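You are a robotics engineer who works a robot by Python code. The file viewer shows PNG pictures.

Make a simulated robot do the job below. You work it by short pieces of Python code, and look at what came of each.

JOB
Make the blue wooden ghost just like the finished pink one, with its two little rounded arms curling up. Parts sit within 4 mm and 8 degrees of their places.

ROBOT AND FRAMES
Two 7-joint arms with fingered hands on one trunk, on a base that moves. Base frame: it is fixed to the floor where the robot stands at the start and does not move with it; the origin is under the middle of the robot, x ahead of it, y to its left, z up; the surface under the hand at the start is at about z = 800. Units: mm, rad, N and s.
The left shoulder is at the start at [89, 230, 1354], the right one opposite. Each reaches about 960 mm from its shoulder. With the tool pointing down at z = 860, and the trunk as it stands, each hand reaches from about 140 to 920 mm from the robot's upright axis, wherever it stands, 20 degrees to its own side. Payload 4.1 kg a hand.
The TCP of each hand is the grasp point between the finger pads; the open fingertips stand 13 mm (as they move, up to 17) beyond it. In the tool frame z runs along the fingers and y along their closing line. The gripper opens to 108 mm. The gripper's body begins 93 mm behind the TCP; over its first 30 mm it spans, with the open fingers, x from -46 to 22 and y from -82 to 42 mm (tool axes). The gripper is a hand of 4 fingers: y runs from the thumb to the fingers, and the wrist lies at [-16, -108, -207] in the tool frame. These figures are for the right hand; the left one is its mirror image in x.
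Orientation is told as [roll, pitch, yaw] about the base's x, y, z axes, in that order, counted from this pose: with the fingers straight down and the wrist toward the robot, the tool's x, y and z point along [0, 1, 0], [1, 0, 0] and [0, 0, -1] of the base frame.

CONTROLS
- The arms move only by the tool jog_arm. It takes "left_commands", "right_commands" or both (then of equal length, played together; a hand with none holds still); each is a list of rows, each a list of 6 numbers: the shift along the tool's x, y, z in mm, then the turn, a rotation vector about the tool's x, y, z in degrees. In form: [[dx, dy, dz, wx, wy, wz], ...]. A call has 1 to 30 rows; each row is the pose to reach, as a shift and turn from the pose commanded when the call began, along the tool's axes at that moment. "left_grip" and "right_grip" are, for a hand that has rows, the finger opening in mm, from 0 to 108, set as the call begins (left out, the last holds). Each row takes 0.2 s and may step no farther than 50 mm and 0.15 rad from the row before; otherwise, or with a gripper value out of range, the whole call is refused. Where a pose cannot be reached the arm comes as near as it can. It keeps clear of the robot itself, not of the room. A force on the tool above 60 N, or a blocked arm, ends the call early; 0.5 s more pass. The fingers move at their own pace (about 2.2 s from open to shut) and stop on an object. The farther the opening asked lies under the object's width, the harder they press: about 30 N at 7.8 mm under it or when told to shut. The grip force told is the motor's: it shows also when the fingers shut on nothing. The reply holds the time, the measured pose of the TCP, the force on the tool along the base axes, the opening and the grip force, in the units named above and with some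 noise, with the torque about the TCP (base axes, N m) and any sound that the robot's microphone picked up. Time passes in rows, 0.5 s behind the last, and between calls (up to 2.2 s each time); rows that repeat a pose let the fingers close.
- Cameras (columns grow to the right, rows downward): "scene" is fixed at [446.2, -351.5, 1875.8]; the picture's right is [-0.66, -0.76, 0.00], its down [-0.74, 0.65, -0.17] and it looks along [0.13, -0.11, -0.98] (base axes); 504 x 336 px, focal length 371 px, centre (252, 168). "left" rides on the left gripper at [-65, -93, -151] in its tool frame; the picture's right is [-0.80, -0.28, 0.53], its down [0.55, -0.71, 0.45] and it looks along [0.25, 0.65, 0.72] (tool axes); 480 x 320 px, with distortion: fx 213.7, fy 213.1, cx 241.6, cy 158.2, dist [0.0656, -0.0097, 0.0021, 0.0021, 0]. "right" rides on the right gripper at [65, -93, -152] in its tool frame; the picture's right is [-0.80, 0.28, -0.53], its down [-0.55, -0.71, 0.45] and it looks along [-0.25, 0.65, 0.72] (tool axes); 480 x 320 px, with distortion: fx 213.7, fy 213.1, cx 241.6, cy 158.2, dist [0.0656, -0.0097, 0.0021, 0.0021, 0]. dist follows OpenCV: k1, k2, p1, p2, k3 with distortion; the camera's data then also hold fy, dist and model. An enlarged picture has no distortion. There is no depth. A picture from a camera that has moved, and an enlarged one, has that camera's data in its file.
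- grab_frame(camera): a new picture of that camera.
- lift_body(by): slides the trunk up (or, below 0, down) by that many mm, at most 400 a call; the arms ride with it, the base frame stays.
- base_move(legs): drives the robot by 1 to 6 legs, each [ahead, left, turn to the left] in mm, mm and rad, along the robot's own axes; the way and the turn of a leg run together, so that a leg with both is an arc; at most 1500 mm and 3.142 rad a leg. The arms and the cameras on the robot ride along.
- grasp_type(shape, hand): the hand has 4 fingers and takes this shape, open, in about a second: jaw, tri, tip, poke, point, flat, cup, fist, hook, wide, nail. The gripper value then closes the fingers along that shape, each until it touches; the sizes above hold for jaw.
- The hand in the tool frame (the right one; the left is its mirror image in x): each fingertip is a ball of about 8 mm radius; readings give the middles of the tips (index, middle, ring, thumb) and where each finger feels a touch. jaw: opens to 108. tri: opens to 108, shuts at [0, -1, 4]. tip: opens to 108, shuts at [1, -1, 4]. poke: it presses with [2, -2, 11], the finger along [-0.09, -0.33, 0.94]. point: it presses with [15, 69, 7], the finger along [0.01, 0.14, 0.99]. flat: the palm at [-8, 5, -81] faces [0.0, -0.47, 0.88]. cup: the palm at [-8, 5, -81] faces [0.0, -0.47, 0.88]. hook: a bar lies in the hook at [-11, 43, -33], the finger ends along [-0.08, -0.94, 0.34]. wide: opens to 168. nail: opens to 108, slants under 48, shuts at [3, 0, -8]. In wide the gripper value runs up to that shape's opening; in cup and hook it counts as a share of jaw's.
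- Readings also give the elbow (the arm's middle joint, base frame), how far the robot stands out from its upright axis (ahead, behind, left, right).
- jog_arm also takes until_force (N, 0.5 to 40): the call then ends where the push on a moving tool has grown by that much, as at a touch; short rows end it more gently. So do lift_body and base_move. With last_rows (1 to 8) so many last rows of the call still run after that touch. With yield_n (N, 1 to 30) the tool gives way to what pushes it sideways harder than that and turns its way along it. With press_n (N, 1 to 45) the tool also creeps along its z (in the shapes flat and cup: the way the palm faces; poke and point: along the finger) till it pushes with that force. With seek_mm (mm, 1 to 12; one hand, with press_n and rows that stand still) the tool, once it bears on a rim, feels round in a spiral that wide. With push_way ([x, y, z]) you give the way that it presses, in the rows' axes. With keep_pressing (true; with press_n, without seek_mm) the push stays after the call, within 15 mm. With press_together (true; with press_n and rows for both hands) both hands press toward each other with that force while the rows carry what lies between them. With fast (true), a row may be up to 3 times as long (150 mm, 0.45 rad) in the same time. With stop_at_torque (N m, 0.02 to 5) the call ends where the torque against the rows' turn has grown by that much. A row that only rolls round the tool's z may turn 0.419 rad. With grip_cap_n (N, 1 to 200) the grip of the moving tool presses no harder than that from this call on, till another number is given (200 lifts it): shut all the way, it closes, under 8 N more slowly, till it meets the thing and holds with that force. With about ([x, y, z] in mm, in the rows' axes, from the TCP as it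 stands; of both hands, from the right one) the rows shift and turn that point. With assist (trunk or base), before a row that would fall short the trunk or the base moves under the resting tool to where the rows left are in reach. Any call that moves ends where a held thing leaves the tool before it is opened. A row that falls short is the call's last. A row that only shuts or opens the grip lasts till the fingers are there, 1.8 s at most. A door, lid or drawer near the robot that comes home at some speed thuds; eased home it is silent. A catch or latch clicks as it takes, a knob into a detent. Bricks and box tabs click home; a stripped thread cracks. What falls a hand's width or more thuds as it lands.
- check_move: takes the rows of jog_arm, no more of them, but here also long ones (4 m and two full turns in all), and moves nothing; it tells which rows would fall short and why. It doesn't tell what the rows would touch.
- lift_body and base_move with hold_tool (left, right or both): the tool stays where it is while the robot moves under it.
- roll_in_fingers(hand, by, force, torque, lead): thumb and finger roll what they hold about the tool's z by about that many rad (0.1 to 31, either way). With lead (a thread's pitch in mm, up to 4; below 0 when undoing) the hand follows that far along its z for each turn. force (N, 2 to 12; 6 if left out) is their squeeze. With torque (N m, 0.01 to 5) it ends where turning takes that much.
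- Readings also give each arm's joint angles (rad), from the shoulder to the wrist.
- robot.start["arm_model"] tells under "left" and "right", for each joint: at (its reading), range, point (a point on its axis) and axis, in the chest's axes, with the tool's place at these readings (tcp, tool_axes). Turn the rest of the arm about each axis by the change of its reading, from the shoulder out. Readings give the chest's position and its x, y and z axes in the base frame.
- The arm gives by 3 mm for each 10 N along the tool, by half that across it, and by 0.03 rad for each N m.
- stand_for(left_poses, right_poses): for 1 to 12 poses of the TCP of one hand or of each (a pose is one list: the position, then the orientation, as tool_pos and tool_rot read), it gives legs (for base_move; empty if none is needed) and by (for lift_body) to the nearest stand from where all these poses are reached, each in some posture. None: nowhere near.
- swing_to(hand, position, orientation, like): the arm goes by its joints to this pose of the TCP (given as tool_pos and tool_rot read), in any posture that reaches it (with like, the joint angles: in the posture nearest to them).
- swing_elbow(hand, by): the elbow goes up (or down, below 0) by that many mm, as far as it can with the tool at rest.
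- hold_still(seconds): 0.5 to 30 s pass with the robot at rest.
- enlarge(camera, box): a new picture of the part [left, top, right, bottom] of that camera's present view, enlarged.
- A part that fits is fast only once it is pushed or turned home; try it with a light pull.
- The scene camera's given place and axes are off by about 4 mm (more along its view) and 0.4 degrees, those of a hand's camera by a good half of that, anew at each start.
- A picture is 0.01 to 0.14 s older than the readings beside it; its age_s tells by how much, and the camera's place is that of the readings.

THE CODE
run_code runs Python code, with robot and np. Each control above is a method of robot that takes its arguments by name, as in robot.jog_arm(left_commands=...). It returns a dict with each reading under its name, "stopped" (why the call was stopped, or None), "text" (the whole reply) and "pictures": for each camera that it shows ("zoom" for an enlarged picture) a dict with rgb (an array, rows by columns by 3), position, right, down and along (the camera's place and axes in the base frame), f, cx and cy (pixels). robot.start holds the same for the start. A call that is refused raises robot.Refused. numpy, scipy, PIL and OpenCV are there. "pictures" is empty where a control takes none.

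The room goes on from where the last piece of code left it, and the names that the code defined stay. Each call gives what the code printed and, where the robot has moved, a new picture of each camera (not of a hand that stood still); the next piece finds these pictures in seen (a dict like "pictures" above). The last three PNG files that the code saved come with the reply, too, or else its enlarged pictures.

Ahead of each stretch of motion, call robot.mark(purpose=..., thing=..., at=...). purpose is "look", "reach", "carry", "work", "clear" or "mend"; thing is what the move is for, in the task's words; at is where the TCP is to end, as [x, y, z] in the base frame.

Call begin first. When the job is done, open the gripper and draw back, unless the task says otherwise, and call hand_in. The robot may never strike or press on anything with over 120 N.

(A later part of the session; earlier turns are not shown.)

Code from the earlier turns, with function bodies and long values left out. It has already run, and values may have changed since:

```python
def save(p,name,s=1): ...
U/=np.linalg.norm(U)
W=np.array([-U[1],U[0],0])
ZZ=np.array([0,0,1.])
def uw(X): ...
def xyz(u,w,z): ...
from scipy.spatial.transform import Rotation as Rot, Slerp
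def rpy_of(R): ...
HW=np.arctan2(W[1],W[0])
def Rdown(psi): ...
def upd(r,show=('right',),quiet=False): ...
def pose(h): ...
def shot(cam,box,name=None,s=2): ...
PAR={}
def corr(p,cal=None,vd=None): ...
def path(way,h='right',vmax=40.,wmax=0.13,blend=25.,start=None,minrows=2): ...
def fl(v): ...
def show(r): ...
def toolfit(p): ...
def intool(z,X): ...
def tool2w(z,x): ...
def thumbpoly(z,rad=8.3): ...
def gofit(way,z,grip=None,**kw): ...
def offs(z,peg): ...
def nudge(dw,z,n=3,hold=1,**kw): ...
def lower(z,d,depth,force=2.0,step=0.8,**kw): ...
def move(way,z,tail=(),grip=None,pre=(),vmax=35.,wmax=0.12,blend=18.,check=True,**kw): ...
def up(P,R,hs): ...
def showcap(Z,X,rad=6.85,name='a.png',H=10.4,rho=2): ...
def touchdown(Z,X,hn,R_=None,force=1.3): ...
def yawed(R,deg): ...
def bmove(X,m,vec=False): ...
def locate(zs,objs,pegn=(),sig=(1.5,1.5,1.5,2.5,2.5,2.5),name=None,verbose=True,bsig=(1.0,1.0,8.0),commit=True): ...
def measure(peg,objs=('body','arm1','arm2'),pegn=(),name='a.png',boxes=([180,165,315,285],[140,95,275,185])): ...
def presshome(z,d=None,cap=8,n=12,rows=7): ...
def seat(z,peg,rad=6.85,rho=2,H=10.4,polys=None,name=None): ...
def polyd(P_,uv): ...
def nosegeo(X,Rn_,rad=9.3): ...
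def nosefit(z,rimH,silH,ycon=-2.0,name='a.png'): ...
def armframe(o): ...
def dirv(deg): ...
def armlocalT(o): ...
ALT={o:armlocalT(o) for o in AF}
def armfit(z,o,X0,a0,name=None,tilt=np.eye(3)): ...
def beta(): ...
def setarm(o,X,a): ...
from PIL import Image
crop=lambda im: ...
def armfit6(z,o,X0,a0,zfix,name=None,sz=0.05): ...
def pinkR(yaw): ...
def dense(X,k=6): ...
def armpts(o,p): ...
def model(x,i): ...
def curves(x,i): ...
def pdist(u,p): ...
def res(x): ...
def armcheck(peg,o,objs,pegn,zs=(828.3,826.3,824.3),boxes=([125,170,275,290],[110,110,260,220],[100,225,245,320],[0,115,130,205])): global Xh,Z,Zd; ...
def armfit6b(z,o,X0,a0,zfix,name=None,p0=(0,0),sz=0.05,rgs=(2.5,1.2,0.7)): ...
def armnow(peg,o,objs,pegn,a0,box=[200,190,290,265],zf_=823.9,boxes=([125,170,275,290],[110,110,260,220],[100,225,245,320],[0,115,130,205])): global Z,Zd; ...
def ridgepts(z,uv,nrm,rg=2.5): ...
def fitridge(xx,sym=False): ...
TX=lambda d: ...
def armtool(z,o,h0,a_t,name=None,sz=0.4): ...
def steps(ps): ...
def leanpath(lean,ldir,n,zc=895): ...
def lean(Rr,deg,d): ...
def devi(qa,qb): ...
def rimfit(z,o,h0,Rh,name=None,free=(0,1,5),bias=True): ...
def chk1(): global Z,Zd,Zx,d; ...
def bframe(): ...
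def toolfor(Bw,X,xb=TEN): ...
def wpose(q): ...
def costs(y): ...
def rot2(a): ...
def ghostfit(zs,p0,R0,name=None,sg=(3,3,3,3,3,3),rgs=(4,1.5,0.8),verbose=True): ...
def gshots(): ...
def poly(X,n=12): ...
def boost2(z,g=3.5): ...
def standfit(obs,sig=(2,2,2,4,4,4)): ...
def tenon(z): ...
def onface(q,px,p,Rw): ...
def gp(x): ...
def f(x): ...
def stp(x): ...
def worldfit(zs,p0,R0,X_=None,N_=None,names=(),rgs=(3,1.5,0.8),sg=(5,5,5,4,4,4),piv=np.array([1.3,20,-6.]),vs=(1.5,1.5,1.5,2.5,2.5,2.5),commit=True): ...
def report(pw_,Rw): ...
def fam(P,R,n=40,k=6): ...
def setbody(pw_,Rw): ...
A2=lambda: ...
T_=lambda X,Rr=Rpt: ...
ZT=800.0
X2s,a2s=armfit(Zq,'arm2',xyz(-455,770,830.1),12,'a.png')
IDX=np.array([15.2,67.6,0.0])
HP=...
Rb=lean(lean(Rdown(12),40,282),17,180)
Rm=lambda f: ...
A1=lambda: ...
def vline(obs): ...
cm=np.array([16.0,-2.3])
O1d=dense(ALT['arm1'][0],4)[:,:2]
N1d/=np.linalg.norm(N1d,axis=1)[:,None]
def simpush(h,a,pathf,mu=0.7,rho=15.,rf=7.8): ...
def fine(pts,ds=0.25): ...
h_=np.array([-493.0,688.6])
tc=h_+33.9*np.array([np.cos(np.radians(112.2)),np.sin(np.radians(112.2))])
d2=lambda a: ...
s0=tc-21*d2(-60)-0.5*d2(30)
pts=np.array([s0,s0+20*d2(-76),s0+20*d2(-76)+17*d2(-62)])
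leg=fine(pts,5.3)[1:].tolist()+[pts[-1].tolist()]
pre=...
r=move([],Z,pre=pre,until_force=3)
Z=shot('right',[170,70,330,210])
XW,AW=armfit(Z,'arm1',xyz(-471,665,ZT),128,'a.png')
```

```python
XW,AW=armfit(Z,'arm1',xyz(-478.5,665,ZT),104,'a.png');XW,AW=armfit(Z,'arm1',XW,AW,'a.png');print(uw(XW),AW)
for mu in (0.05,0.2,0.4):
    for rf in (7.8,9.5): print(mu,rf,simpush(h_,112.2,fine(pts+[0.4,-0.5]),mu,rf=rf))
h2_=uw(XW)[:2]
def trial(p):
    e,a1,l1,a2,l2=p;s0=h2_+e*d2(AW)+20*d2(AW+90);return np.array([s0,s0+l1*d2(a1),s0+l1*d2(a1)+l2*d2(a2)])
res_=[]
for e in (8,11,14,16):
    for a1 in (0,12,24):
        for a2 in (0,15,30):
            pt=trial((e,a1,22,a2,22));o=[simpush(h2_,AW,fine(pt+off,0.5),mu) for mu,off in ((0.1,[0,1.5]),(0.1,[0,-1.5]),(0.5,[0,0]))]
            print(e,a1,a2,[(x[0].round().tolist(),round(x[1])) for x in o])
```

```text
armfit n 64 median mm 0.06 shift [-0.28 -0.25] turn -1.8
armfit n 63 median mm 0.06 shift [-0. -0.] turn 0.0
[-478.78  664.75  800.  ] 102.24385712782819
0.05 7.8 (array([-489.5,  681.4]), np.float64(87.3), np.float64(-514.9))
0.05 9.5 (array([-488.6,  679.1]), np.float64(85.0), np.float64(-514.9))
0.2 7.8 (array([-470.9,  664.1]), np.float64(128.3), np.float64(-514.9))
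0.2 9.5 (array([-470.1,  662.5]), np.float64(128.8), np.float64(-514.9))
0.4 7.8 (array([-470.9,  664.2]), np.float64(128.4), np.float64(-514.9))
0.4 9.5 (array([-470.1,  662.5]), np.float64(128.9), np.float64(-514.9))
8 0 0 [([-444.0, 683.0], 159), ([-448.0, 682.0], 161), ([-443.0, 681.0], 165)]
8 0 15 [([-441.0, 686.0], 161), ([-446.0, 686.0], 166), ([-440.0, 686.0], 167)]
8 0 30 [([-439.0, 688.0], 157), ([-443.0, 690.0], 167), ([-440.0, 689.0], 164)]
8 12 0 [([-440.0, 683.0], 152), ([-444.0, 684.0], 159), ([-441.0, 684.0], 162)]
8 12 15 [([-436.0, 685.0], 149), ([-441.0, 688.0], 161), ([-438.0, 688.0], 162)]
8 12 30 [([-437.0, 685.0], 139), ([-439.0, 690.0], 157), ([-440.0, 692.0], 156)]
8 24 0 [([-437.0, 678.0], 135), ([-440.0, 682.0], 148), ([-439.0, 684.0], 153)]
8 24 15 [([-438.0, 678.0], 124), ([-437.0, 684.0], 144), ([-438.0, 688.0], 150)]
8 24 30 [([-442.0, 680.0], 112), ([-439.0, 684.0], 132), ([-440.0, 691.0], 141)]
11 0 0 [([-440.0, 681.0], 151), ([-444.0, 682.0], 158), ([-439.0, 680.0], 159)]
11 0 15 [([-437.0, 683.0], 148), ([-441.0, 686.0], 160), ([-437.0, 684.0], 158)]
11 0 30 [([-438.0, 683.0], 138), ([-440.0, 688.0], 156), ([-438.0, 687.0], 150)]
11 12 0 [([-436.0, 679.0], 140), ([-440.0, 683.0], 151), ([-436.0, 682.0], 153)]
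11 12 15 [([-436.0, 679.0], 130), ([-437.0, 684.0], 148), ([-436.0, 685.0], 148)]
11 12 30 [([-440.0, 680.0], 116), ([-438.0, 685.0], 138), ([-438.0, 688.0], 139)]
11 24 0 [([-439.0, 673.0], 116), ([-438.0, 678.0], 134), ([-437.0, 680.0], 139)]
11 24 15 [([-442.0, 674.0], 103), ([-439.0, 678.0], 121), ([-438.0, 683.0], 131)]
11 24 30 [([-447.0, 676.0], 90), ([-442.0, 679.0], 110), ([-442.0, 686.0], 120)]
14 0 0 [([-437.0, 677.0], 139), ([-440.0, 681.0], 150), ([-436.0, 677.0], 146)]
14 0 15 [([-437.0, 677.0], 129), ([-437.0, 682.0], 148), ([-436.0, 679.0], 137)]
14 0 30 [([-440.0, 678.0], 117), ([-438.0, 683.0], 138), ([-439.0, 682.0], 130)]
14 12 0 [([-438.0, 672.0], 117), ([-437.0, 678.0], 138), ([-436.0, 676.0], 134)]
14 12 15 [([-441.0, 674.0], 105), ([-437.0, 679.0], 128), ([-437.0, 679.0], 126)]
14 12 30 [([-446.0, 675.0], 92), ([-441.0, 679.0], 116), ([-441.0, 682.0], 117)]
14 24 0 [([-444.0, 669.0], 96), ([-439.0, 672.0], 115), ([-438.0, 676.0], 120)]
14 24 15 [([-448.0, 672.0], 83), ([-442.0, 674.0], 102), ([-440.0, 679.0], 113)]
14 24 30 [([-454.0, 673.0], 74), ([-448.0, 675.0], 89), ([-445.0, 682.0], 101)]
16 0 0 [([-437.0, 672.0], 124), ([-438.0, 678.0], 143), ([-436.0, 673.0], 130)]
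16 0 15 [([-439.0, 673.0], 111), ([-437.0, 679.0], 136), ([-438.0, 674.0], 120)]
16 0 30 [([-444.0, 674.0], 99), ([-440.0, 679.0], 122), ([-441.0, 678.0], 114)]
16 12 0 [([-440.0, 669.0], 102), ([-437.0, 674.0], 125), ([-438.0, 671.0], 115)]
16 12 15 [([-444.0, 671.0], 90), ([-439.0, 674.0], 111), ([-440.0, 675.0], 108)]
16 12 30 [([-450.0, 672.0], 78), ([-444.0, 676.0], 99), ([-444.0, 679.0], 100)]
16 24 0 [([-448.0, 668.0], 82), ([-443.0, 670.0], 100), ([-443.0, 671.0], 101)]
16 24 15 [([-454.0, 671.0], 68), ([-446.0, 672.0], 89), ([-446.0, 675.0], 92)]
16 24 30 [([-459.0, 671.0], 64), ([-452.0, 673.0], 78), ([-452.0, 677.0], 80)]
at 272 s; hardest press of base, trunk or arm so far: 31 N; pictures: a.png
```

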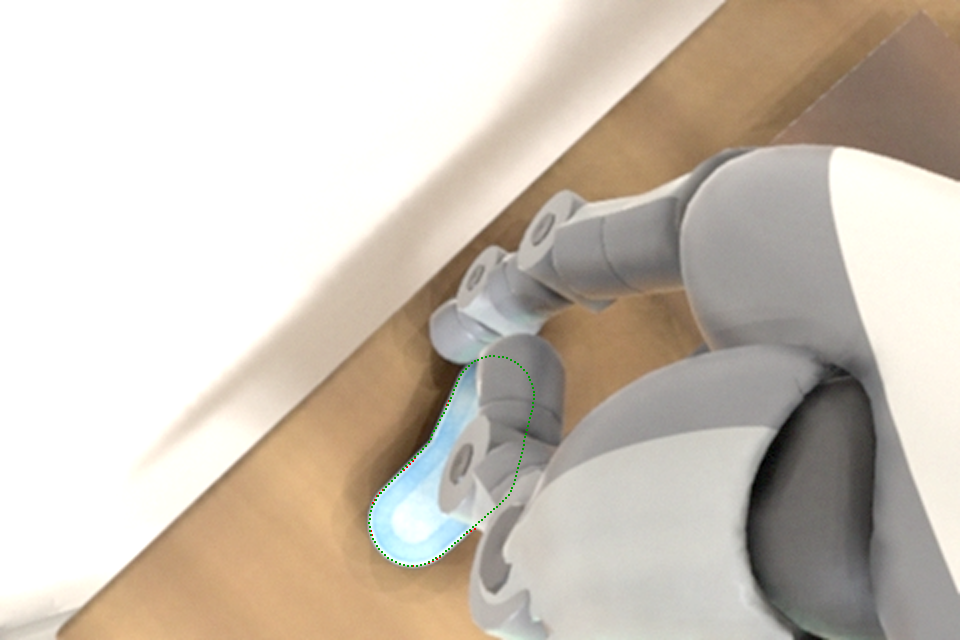

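```python
out=[]
for e in (20,23,26,29):
    for a1 in (30,15,0):
        for a2 in (0,-20,-40):
            for l2 in (18,28):
                pt=trial((e,a1,24,a2,l2));o=[simpush(h2_,AW,fine(pt+off,0.5),mu) for mu,off in ((0.08,[0,1.5]),(0.08,[0,-1.5]),(0.4,[0,0]))]
                c=np.mean([(x[1]-15)**2/100+max(0,-462-x[0][0])**2/25 for x in o]);out.append((c,e,a1,a2,l2,[(x[0].round().tolist(),round(x[1])) for x in o]))
for o in sorted(out,key=lambda o:o[0])[:8]: print(o)
```

```text
(np.float64(2.907466666666664), 29, 15, -20, 28, [([-469.0, 664.0], 23), ([-461.0, 661.0], 36), ([-466.0, 664.0], 25)])
(np.float64(3.7176666666666662), 26, 15, 0, 28, [([-468.0, 667.0], 29), ([-460.0, 665.0], 39), ([-463.0, 669.0], 30)])
(np.float64(3.7277333333333282), 26, 30, -20, 28, [([-472.0, 666.0], 24), ([-466.0, 664.0], 32), ([-468.0, 667.0], 27)])
(np.float64(4.146699999999995), 29, 15, 0, 28, [([-473.0, 670.0], 24), ([-468.0, 667.0], 30), ([-469.0, 671.0], 24)])
(np.float64(4.360200000000004), 23, 30, 0, 28, [([-471.0, 669.0], 29), ([-464.0, 668.0], 36), ([-463.0, 672.0], 32)])
(np.float64(6.235599999999998), 29, 30, -40, 28, [([-472.0, 662.0], 27), ([-467.0, 659.0], 38), ([-472.0, 659.0], 31)])
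(np.float64(6.236200000000003), 26, 30, 0, 28, [([-476.0, 672.0], 25), ([-472.0, 669.0], 30), ([-471.0, 674.0], 25)])
(np.float64(6.3317999999999985), 29, 0, 0, 28, [([-463.0, 665.0], 34), ([-454.0, 663.0], 50), ([-461.0, 666.0], 33)])
at 272 s; hardest press of base, trunk or arm so far: 31 N; pictures: none, as the robot has not moved
```

```python
pt=trial((27,15,24,-10,28));leg=fine(pt,5.2)[1:].tolist()+[pt[-1].tolist()];print(pt.round(1),simpush(h2_,AW,fine(pt,0.5),0.15))
pre=[T_(xyz(u_,w_,z_),Rb) for u_,w_,z_ in ((-505.5,698,810.8),(*pt[0],810.8))]+[T_(xyz(u_,w_,810.6),Rb) for u_,w_ in leg]+[T_(xyz(pt[-1][0]-1,pt[-1][1]+2.5,815),Rb)]
Rp=Rdown(a2s+85.7)@TX(-0.8);hl=np.array([0.4,17.7,12.5]);Gp=X2s-Rp@hl
Rm=lambda f:Slerp([0,1],Rot.from_matrix(np.array([Rb,Rp])))(f).as_matrix()
way=[T_(xyz(-452,698,850),Rm(0.08)),T_(xyz(-462,725,882),Rm(0.45)),(Gp+[0,0,44],Rp)]
ps=path(way,'right',30.,0.135,14.,start=pre[-1]);print(len(pre),len(ps),'min u',min(uw(p_+r_@np.array(v,float))[0] for p_,r_ in pre+ps for v in HP.values()))
print([round(min(uw(p_+r_@np.array(v,float))[2] for k,v in HP.items() if k[:3]!='idx')) for p_,r_ in ps])
r=move([],Z,pre=pre+ps);print(r['right_fingertips'],r.get('right_touch'))
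Z=shot('right',[60,60,330,260]);save(boost2(Z,1.8),'a.png',2)
Zq=shot('scene',[145,105,215,175]);save(boost2(Zq,2),'b.png',2)
```

```text
[[-504.   686.9]
 [-480.9  693.1]
 [-453.3  688.2]] (array([-463.1,  665. ]), np.float64(31.6), np.float64(-495.0))
13 14 min u -504.46109849384663
[862, 883, 894, 901, 907, 913, 917, 917, 918, 918, 918, 916, 915, 914]
t 278.1 stopped: None
  right uwz [-438.55  771.96  886.1 ] rp [ 0.4  -0.74] psi 98.6 F [ 0.94 -0.4  -0.1 ] M [-0.02 -0.01  0.  ] w 0.0 gf 0.0
   q [ 1.36  0.65 -1.61  1.58  1.15 -0.57  0.52] elb [  -8.  852. 1201.]
  extra {"right joints allow a turn about the tool's z of": [2.618, -0.175], 'hardest press of base, trunk or arm so far': '31 N', 'stops so far': 2}
   cam-tool uwz [-439.68  771.49  885.91] rp [ 0.32 -0.72] psi 98.70 tips [15.4, 68.0, 0.0] [10.8, 34.6, -29.0]
[[15.4, 68.0, 0.0], [-11.6, -6.4, -61.4], [-27.0, -11.5, -67.9], [10.8, 34.6, -29.0]] None
at 278 s; hardest press of base, trunk or arm so far: 31 N; pictures: scene, right, a.png, b.png
```

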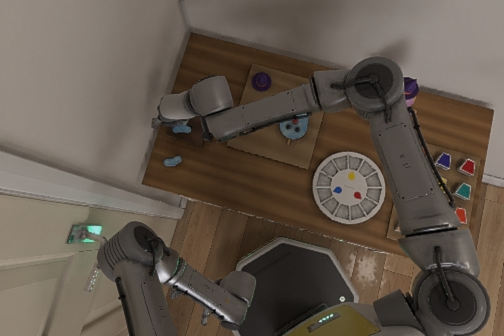

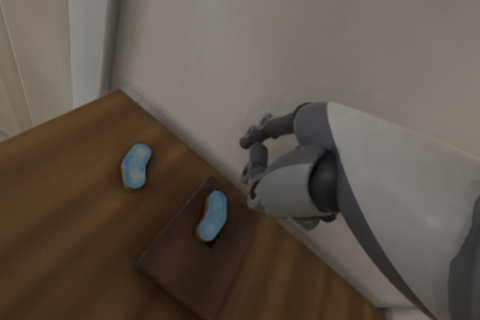

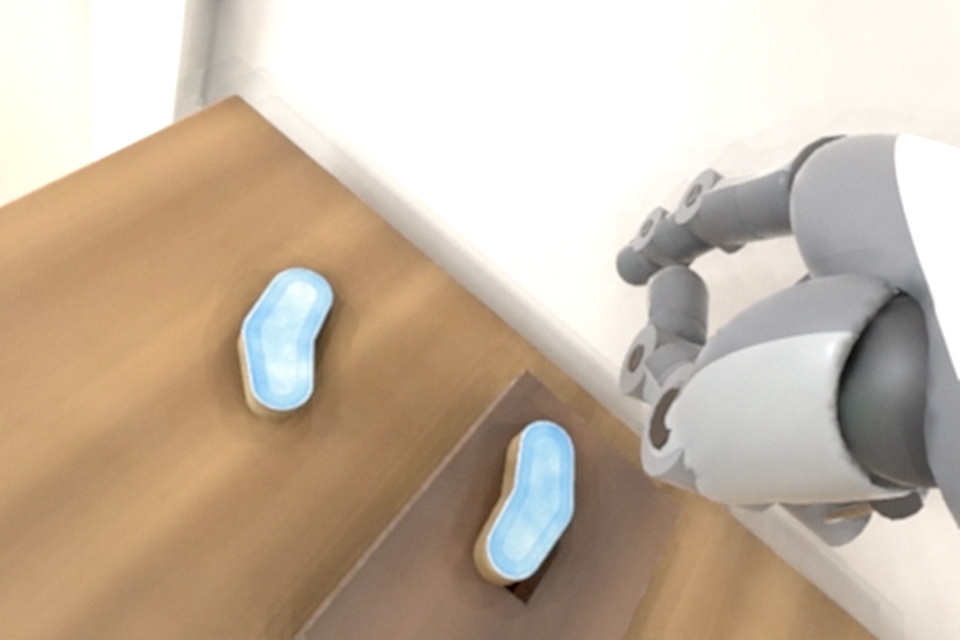

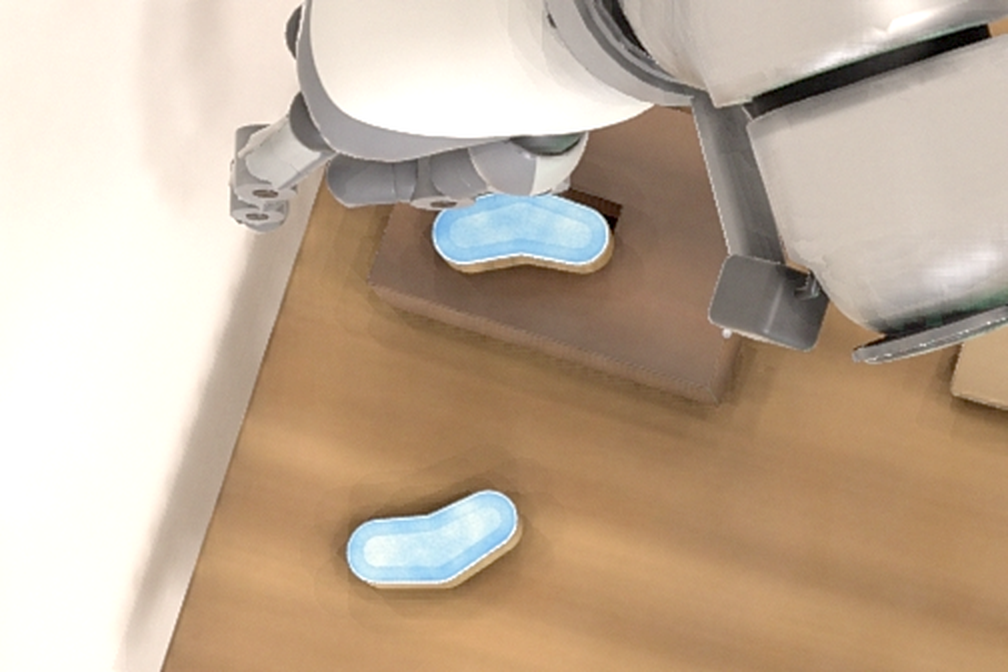

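```python
XW,AW=armfit(Zq,'arm1',xyz(-463,666,ZT),30);XW,AW=armfit(Zq,'arm1',XW,AW);print(uw(XW),AW);setarm('arm1',XW,AW)
X2s,a2s=armfit(Zq,'arm2',X2s,a2s);print(uw(X2s),a2s);setarm('arm2',X2s,a2s)
robot.mark(purpose='mend',thing='ghost arm',at=fl(Gp))
r=upd(robot.grasp_type(shape='tri',hand='right'));print(r['right_fingertips'])
Z=shot('right',[100,120,290,290]);locate([Z],['arm1','arm2'],sig=(2,2,2,3,3,3))
Rp=Rdown(a2s+85.7)@TX(-0.8);Gp=X2s-Rp@hl;print(uw(toolfit(Z)[0]-Gp))
r=move([],Z,pre=up(Gp,Rp,[40,35,29,23,19,17]),grip=61,check=False);print(r['right_fingertips'])
Z=shot('right',[100,120,290,290]);locate([Z],['arm1','arm2'],sig=(2,2,2,3,3,3),name='a.png');print(intool(Z,X2s))
```

```text
armfit n 140 median mm 0.02 shift [1.39 3.02] turn 1.2
armfit n 140 median mm 0.02 shift [ 0. -0.] turn 0.0
[-461.61  669.02  800.  ] 31.177441804467957
armfit n 88 median mm 0.01 shift [ 0.02 -0.1 ] turn 0.2
[-456.23  765.37  830.1 ] 13.153267032425108
t 279.0 stopped: None
  right uwz [-438.6   771.88  886.1 ] rp [ 0.4  -0.69] psi 98.3 F [-0.14 -0.39 -0.1 ] M [-0.04  0.03 -0.02] w 104.1 gf 0.1
   q [ 1.36  0.65 -1.61  1.58  1.15 -0.57  0.52] elb [  -8.  852. 1201.]
  extra {'hardest press of base, trunk or arm so far': '31 N', 'stops so far': 2}
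[[10.0, 61.1, 4.0], [-10.0, 52.9, 5.1], [-27.2, -8.4, -60.1], [-7.0, -60.0, 2.4]]
locate: n {'arm1': 134, 'arm2': 91} rms mm 0.13 d [-1.08  1.02 -0.9  -1.59  0.62 -3.49] bias -0.04 body moved [0. 0.] mrad 0.0
[ 0.64  2.98 43.15]
t 280.7 stopped: None
  right uwz [-439.81  769.07  858.3 ] rp [ 0.4  -0.69] psi 98.3 F [0.28 0.05 0.2 ] M [ 0.02 -0.05  0.03] w 61.9 gf 0.1
   q [ 1.33  0.62 -1.62  1.54  1.11 -0.54  0.53] elb [ -10.  848. 1184.]
  extra {"right joints allow a turn about the tool's z of": [2.618, -0.175], 'hardest press of base, trunk or arm so far': '31 N', 'stops so far': 2}
   cam-tool uwz [-440.15  768.2   858.49] rp [ 0.44 -0.66] psi 98.58 tips [9.4, 38.9, 3.6] [-4.0, -38.9, 3.0]
[[9.4, 38.9, 3.6], [-9.1, 36.8, 3.9], [-27.1, -8.1, -58.7], [-4.0, -38.9, 3.0]]
locate: n {'arm1': 139, 'arm2': 98} rms mm 0.13 d [-0.31  0.73  0.39 -2.65  2.01 -6.65] bias -0.07 body moved [0. 0.] mrad 0.0
[ 1.32 16.67 27.93]
at 281 s; hardest press of base, trunk or arm so far: 31 N; pictures: scene, right, a.png
```

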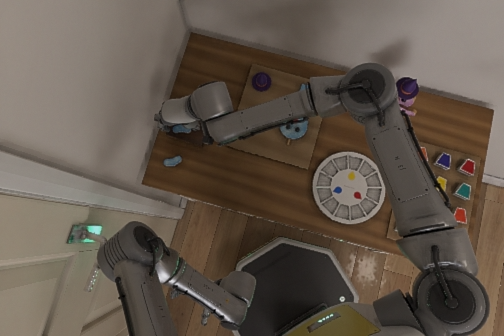

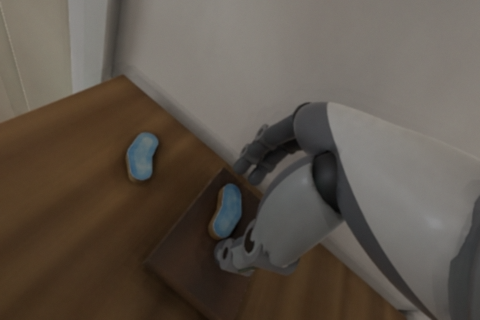

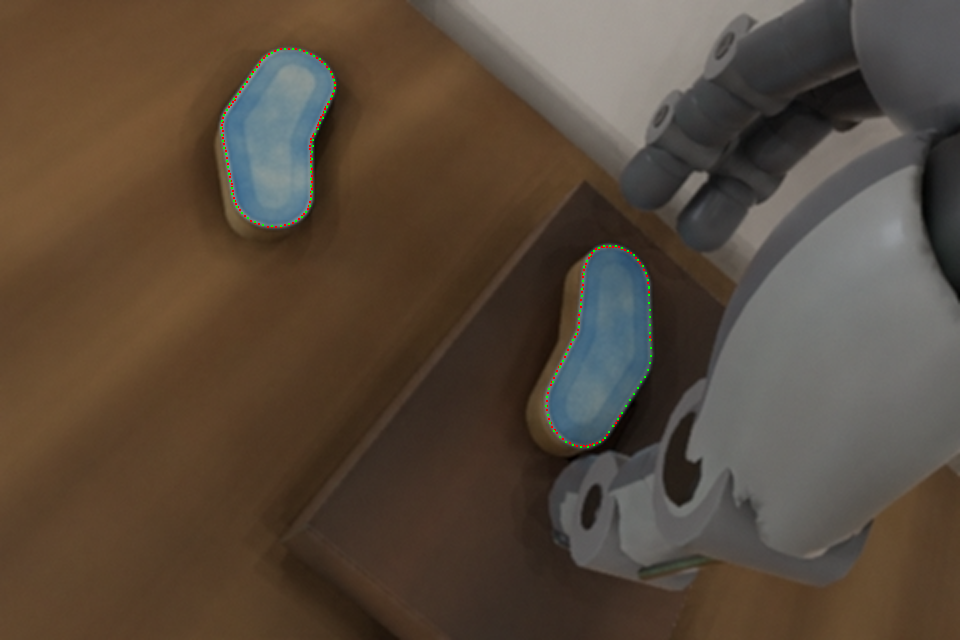

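```python
r=touchdown(Z,X2s,hl,Rp,force=2.0);print(r['right_fingertips'],r.get('right_touch'))
Z=shot('right',[100,120,290,290]);locate([Z],['arm1','arm2'],sig=(2,2,2,3,3,3),name='a.png');P,R=toolfit(Z);print(intool(Z,X2s))
print('ball heights',[round((P+R@np.array(t))[2]-830.1,2) for t in r['right_fingertips']])
```

```text
t 284.0 stopped: stopped in row 12 (right hand): the force on the tool changed by as much as was asked; the commanded pose now lies on the row's line, as far along as the tool got
  right uwz [-437.51  767.48  840.8 ] rp [-0.11 -1.2 ] psi 98.9 F [ 0.58 -0.04 -0.2 ] M [-0.01  0.01 -0.04] w 60.9 gf 0.1
   q [ 1.29  0.61 -1.62  1.53  1.06 -0.52  0.53] elb [  -9.  843. 1171.]
  extra {"right joints allow a turn about the tool's z of": [2.618, -0.175], 'hardest press of base, trunk or arm so far': '31 N', 'stops so far': 2, 'stopped in row 12 (right hand)': "the force on the tool changed by as much as was asked; the commanded pose now lies on the row's line, as far along as the tool got"}
   cam-tool uwz [-438.34  767.04  842.01] rp [-0.05 -1.24] psi 99.00 tips [9.4, 38.9, 3.6] [-3.7, -37.7, 1.3]
[[9.4, 38.9, 3.6], [-8.1, 37.9, 4.1], [-27.1, -8.1, -58.7], [-3.7, -37.7, 1.3]] None
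locate: n {'arm1': 140, 'arm2': 66} rms mm 0.13 d [ 0.17  0.04  0.45 -4.01 -0.27 -7.62] bias -0.07 body moved [0. 0.] mrad 0.0
[-0.29 17.99 11.85]
ball heights [np.float64(8.52), np.float64(8.12), np.float64(70.29), np.float64(9.66)]
at 284 s; hardest press of base, trunk or arm so far: 31 N; pictures: scene, right, a.png
```

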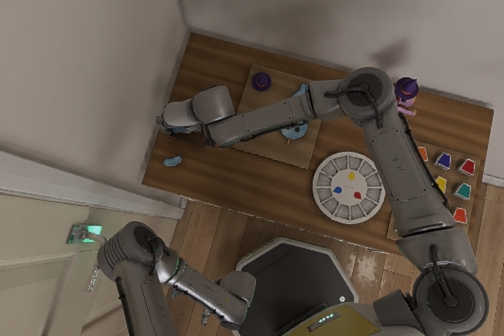

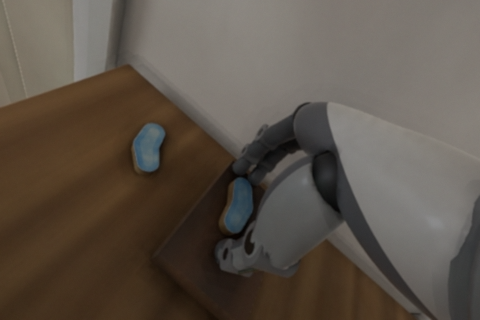

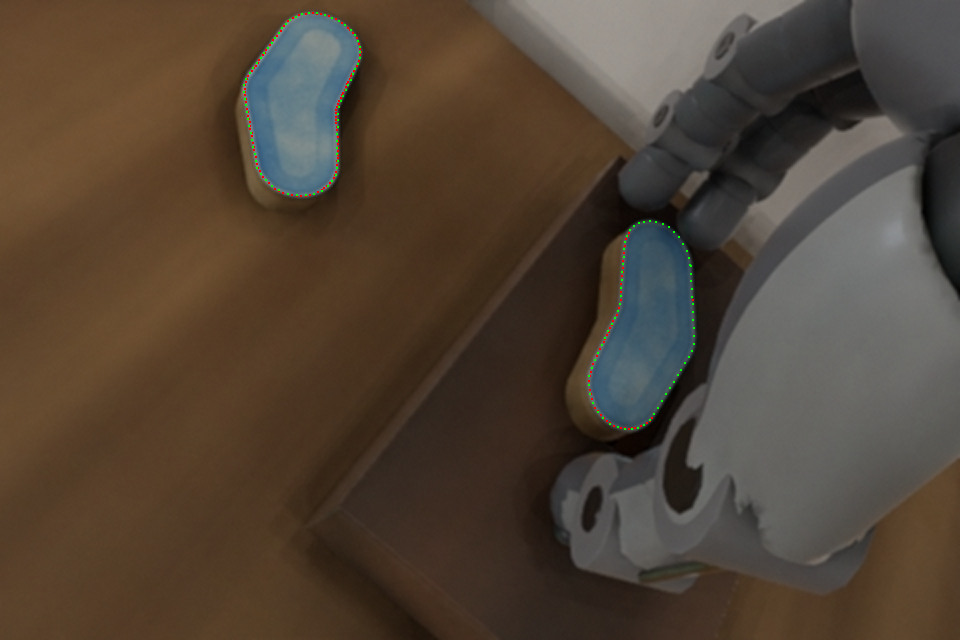

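```python
r=upd(robot.jog_arm(right_commands=[[0,0,0.3,0,0,0]]*6,right_grip=0.0,grip_cap_n=2.5));show(r)
print(r['right_fingertips'],r.get('right_touch'),r.get('right_mean force'))
Z=shot('right',[100,120,290,290]);locate([Z],['arm1'],sig=(1.5,1.5,1.5,5,5,5));Zd0=shot('right',[180,165,290,250]);P,R=toolfit(Z)
Ra=np.array([dirv(a2s),dirv(a2s+90),ZZ]).T
held,heldR=rimfit(Zd0,'arm2',np.array([-1.0,15.5,12.4]),R.T@Ra,'a.png');print(intool(Z,X2s))
```

```text
t 286.0 stopped: None
  right uwz [-437.21  767.03  840.6 ] rp [-0.11 -1.09] psi 98.9 F [0.42 0.44 1.7 ] M [-0.   -0.06 -0.02] w 47.2 gf 2.1
   q [ 1.29  0.61 -1.62  1.53  1.06 -0.52  0.53] elb [  -9.  843. 1171.]
  extra {'left_mean force': [-0.41, 0.22, 0.05], 'right_mean force': [-0.37, -0.63, 1.73], 'right_touch': [[6.1, 25.3, 3.7], [-5.5, 23.7, 3.1], None, [-0.6, -30.1, 6.2]], "right joints allow a turn about the tool's z of": [2.618, -0.175], 'hardest press of base, trunk or arm so far': '31 N', 'stops so far': 2}
   cam-tool uwz [-438.78  766.46  842.82] rp [-0.14 -1.19] psi 99.09 tips [10.2, 30.6, 4.8] [-3.3, -33.3, 3.0]
[[10.2, 30.6, 4.8], [-9.2, 29.9, 4.4], [-26.7, -7.2, -63.5], [-3.3, -33.3, 3.0]] [[6.1, 25.3, 3.7], [-5.5, 23.7, 3.1], None, [-0.6, -30.1, 6.2]] [-0.37, -0.63, 1.73]
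locate: n {'arm1': 139} rms mm 0.13 d [-0.51  0.41  0.88 -7.84 -1.2  -2.98] bias -0.10 body moved [0. 0.] mrad 0.0
rim n 106 med px 0.10 held [-0.38 15.77 12.4 ] rot [-0.    0.    1.14] bias -0.06
[-0.91 18.35 11.37]
at 286 s; hardest press of base, trunk or arm so far: 31 N; pictures: scene, right, a.png
```

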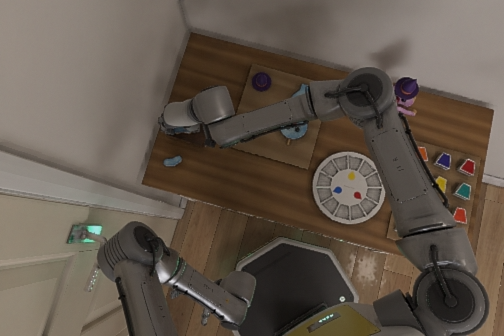

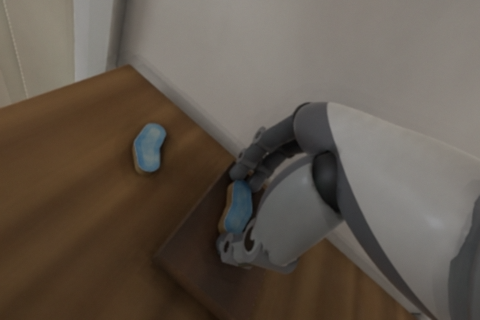

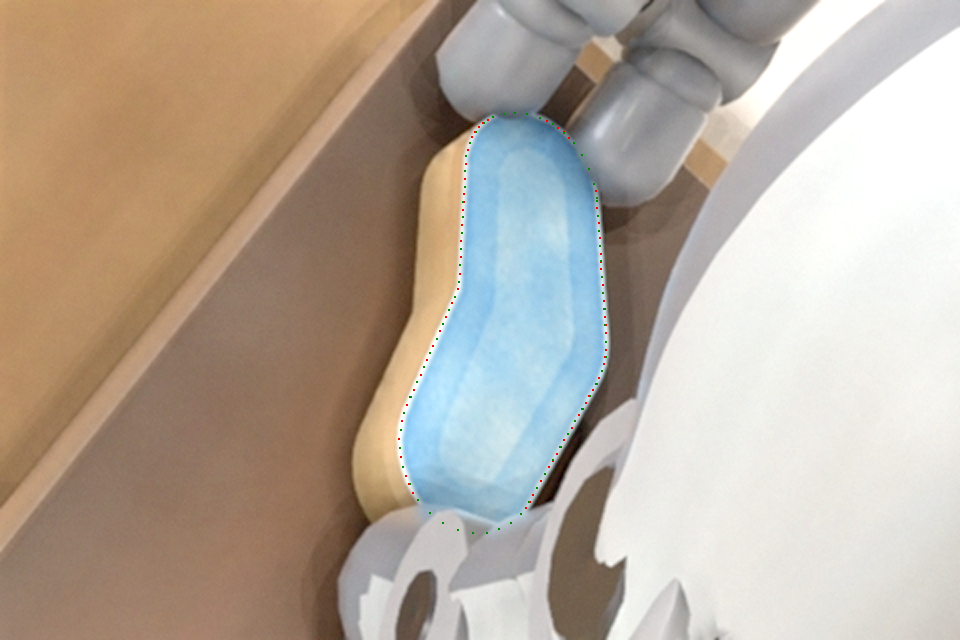

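```python
at=beta()-24.4;Rt=np.array([dirv(at),dirv(at+90),ZZ]).T@heldR.T
G=np.r_[PAR['pAR'],PAR['zbody'][0]]-Rt@held;print(uw(G),np.degrees(rpy_of(Rt)-[0,0,HW]))
P,R=toolfit(Z);Rm=lambda f:Slerp([0,1],Rot.from_matrix(np.array([R,Rt])))(f).as_matrix()
robot.mark(purpose='mend',thing='ghost arm',at=fl(G))
r=move([(P+[0,0,27],R),(G+[0,0,32],Rt),(G+[0,0,15],Rt)],Z,pre=up(P,R,[1.5,4.5,9]),tail=up(G,Rt,[12,10.5,10]),vmax=28.,wmax=0.1,blend=14.)
print(r['right_fingertips'],r.get('right_touch'))
Z=shot('right',[60,110,320,320],'b.png');Zd=shot('right',[180,165,290,250])
locate([Z],['body'],sig=(2.5,2.5,2.5,5,5,5),name='a.png');h4,R4=rimfit(Zd,'arm2',held,heldR);d=offs(Z,'pAR')
```

```text
[-92.75 892.94 835.75] [-0.32 -0.75 57.8 ]
t 291.3 stopped: None
  right uwz [-92.15 889.97 841.7 ] rp [ 0.52 -0.86] psi 57.6 F [0.83 0.15 0.1 ] M [ 0.03 -0.01  0.04] w 47.2 gf 2.3
   q [ 0.72  1.39 -1.37  2.18  0.32 -0.74  1.35] elb [ 327.  861. 1184.]
  extra {'right_touch': [[5.9, 25.4, 3.6], [-6.0, 24.0, 4.2], None, [-1.1, -25.8, 3.1]], "right joints allow a turn about the tool's z of": [1.92, -0.698], 'hardest press of base, trunk or arm so far': '31 N', 'stops so far': 2}
   cam-tool uwz [-93.69 890.56 841.97] rp [ 0.36 -0.9 ] psi 57.76 tips [10.2, 30.6, 4.8] [-3.3, -33.3, 3.0]
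[[10.2, 30.6, 4.8], [-9.2, 29.9, 4.4], [-26.7, -7.2, -63.5], [-3.3, -33.3, 3.0]] [[5.9, 25.4, 3.6], [-6.0, 24.0, 4.2], None, [-1.1, -25.8, 3.1]]
locate: n {'body': 256} rms mm 0.15 d [ 1.16 -0.21 -0.67  2.5   0.48  2.58] bias -0.02 body moved [-0.05 -0.08] mrad 1.0
rim n 105 med px 0.10 held [-0.4 15.9 12.4] rot [-0.   -0.    0.04] bias -0.07
held - peg top (u,w,z) [-1.13 -1.86  2.9 ]
at 291 s; hardest press of base, trunk or arm so far: 31 N; pictures: scene, right, b.png, a.png
```

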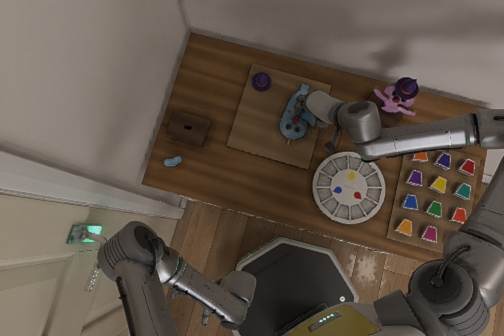

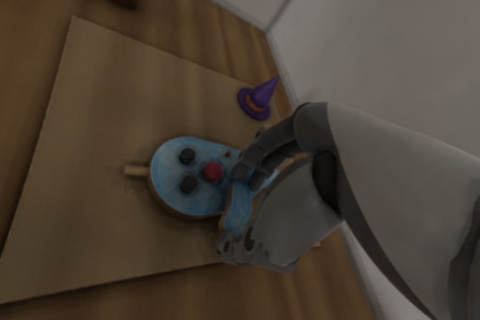

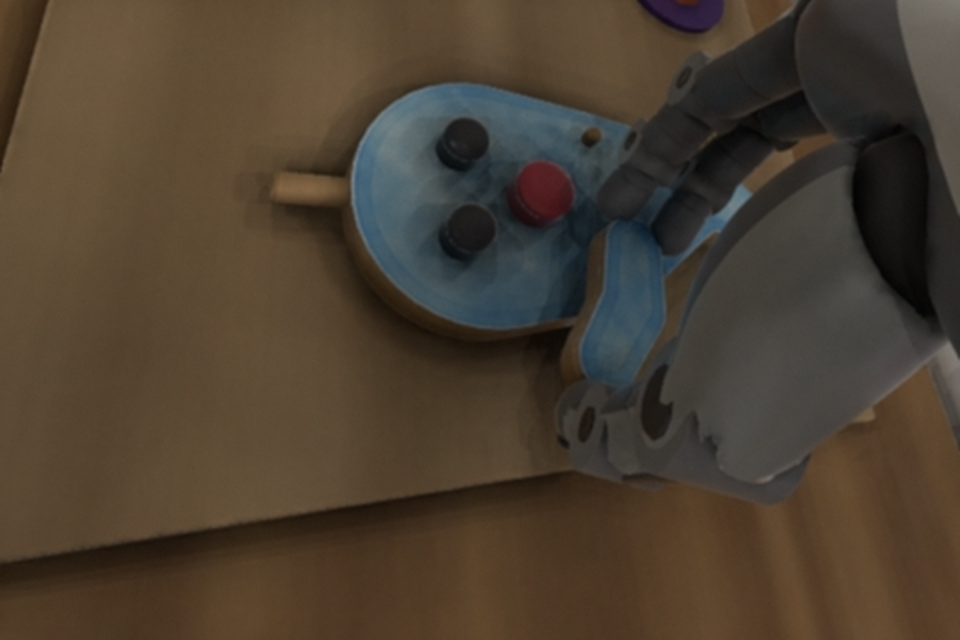

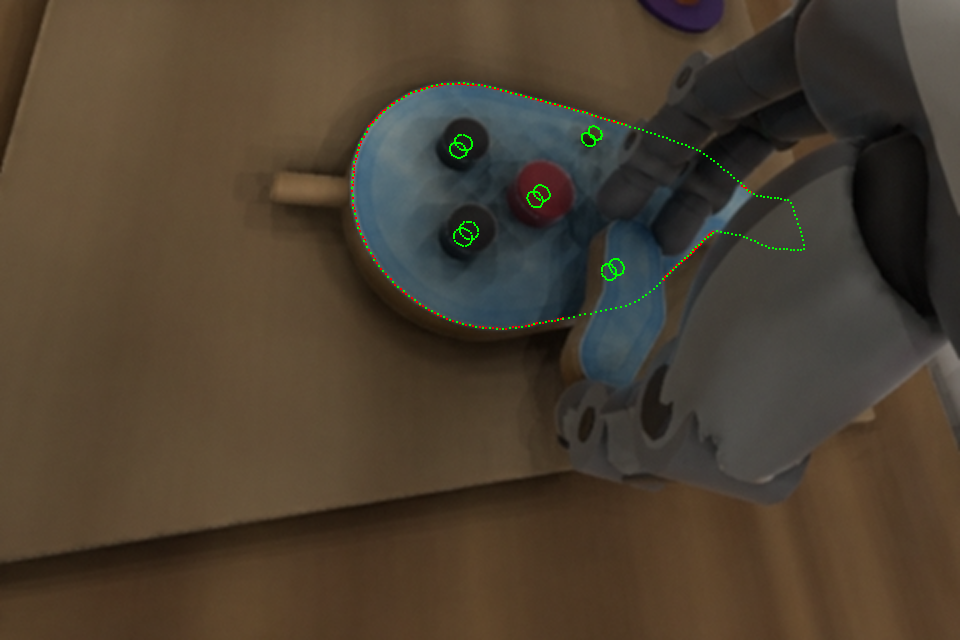

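```python
import inspect
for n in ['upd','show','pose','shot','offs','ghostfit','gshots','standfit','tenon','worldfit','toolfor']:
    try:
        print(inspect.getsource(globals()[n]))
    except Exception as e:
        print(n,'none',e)
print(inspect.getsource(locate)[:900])
print(held,h4,pose('right')[0],uw(pose('right')[0]))
```

```text
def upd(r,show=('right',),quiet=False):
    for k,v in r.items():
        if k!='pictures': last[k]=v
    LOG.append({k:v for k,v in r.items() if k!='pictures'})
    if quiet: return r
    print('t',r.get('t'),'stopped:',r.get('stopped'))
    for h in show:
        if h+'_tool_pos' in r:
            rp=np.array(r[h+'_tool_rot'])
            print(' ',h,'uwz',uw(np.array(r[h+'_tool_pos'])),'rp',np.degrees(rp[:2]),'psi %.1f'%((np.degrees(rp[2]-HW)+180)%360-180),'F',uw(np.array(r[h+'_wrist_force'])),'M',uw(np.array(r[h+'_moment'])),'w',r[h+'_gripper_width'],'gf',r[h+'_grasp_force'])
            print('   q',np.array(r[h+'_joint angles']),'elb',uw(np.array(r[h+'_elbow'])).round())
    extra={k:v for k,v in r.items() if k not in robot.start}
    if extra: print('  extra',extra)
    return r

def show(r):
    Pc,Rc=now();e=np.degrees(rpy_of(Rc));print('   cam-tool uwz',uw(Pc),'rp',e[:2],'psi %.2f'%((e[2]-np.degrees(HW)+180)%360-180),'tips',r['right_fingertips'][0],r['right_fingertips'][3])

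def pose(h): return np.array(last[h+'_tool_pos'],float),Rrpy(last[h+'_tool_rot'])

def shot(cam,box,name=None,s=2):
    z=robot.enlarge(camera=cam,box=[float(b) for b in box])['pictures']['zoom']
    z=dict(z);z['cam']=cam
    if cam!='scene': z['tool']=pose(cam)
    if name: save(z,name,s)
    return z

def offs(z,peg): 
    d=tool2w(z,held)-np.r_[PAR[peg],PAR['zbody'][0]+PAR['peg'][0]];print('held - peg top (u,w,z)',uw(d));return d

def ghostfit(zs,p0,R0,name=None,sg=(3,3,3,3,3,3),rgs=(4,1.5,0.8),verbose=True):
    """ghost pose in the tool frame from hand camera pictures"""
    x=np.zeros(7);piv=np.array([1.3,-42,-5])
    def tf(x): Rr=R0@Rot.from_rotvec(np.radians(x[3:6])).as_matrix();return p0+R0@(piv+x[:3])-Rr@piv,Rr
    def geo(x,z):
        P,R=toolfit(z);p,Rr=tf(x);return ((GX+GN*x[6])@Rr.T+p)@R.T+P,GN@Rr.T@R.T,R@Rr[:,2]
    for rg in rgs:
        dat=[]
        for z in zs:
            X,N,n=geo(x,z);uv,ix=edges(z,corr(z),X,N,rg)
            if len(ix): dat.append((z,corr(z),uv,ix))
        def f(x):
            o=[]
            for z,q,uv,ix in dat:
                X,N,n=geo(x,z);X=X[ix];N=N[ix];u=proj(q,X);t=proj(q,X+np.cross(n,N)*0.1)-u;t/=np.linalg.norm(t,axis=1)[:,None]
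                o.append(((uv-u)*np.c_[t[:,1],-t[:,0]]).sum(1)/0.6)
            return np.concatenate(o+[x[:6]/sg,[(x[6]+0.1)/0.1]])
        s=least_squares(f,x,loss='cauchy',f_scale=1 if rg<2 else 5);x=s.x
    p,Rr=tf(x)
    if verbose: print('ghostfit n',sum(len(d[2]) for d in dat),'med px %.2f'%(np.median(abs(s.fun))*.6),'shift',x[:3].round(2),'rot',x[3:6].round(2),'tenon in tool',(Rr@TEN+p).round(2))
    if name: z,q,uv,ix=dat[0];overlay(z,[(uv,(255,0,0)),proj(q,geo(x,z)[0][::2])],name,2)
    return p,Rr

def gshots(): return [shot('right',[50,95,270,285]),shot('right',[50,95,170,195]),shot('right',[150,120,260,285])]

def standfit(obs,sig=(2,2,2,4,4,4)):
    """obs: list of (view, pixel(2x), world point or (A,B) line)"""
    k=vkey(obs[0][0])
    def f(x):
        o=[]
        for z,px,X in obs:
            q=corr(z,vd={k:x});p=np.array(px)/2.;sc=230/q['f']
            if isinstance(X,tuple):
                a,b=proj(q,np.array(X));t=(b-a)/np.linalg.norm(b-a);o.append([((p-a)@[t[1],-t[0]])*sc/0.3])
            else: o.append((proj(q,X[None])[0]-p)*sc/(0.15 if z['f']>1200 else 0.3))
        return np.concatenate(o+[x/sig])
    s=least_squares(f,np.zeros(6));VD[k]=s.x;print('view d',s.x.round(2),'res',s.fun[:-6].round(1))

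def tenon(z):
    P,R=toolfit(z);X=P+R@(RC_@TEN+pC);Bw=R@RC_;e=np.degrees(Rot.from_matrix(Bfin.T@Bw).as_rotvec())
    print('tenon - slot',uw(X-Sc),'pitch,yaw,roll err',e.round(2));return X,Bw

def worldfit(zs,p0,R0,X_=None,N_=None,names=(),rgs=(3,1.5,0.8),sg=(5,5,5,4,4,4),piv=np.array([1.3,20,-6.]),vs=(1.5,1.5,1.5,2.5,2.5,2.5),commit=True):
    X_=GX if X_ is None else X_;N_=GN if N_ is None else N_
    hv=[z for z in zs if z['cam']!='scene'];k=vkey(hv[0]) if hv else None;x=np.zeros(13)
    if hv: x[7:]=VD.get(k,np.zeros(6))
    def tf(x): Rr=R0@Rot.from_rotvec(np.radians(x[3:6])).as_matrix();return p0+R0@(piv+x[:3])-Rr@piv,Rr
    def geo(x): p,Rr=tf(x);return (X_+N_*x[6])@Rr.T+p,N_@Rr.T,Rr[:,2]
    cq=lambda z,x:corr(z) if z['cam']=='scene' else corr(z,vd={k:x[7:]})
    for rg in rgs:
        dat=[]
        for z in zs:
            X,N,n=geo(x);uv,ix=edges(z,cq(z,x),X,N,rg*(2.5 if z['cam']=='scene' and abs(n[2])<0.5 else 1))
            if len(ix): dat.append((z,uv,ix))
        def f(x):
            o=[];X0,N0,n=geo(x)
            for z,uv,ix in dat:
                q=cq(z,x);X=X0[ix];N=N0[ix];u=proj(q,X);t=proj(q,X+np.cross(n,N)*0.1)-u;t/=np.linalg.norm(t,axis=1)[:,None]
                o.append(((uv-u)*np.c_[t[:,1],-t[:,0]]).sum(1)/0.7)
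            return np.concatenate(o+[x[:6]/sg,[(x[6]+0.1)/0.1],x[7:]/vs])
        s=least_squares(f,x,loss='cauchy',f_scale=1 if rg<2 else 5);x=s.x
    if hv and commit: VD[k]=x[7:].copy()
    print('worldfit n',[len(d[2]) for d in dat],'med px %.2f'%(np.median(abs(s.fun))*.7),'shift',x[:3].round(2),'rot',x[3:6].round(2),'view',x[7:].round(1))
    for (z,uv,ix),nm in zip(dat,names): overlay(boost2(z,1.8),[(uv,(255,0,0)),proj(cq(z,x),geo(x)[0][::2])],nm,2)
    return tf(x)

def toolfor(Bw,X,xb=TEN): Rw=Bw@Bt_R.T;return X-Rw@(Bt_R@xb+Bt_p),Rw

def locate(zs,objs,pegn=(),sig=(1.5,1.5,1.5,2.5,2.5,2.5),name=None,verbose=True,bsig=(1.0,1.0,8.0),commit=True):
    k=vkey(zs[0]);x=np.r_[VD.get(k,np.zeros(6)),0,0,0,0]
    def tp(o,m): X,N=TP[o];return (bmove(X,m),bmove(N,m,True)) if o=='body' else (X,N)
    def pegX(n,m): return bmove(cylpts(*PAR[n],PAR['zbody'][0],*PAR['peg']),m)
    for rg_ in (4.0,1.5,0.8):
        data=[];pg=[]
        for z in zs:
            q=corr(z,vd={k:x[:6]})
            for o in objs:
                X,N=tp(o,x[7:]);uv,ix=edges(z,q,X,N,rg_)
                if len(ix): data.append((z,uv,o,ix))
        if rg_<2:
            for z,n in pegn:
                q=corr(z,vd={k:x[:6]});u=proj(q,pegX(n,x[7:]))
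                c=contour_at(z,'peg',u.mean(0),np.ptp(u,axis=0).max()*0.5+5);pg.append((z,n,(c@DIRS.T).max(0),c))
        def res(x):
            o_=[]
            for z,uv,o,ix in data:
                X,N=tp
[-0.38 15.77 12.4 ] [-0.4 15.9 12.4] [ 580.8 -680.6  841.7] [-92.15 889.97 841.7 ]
at 291 s; hardest press of base, trunk or arm so far: 31 N; pictures: none, as the robot has not moved
```

```python
held=h4;heldR=R4
Z=shot('right',[120,90,290,250]);Zx=shot('right',[130,100,230,200]);Zd=shot('right',[180,165,290,250])
locate([Z,Zx],['body'],sig=(2.5,2.5,2.5,5,5,5),name='a.png')
h5,R5=rimfit(Zd,'arm2',held,heldR,'b.png');d=offs(Z,'pAR')
Ra=toolfit(Z)[1]@R5;print('chord',np.degrees(np.arctan2(Ra[:,0]@W,Ra[:,0]@U)),'target',beta()-24.4, Ra[:,2])
g=robot.grab_frame(camera='right');Image.fromarray(np.asarray(g['pictures']['right']['rgb']).astype(np.uint8)).resize((960,640)).save('c.png')
```

```text
locate: n {'body': 426} rms mm 0.13 d [ 1.13  0.09 -0.92  4.23  0.69  4.06] bias -0.04 body moved [-0.11 -0.06] mrad 1.2
rim n 103 med px 0.10 held [-0.4 15.9 12.4] rot [-0.   -0.   -0.01] bias -0.07
held - peg top (u,w,z) [-1.08 -1.88  3.05]
chord -26.962488175578738 target -26.786794703345805 [-0.01 -0.02  1.  ]
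at 291 s; hardest press of base, trunk or arm so far: 31 N; pictures: a.png, b.png, c.png
```

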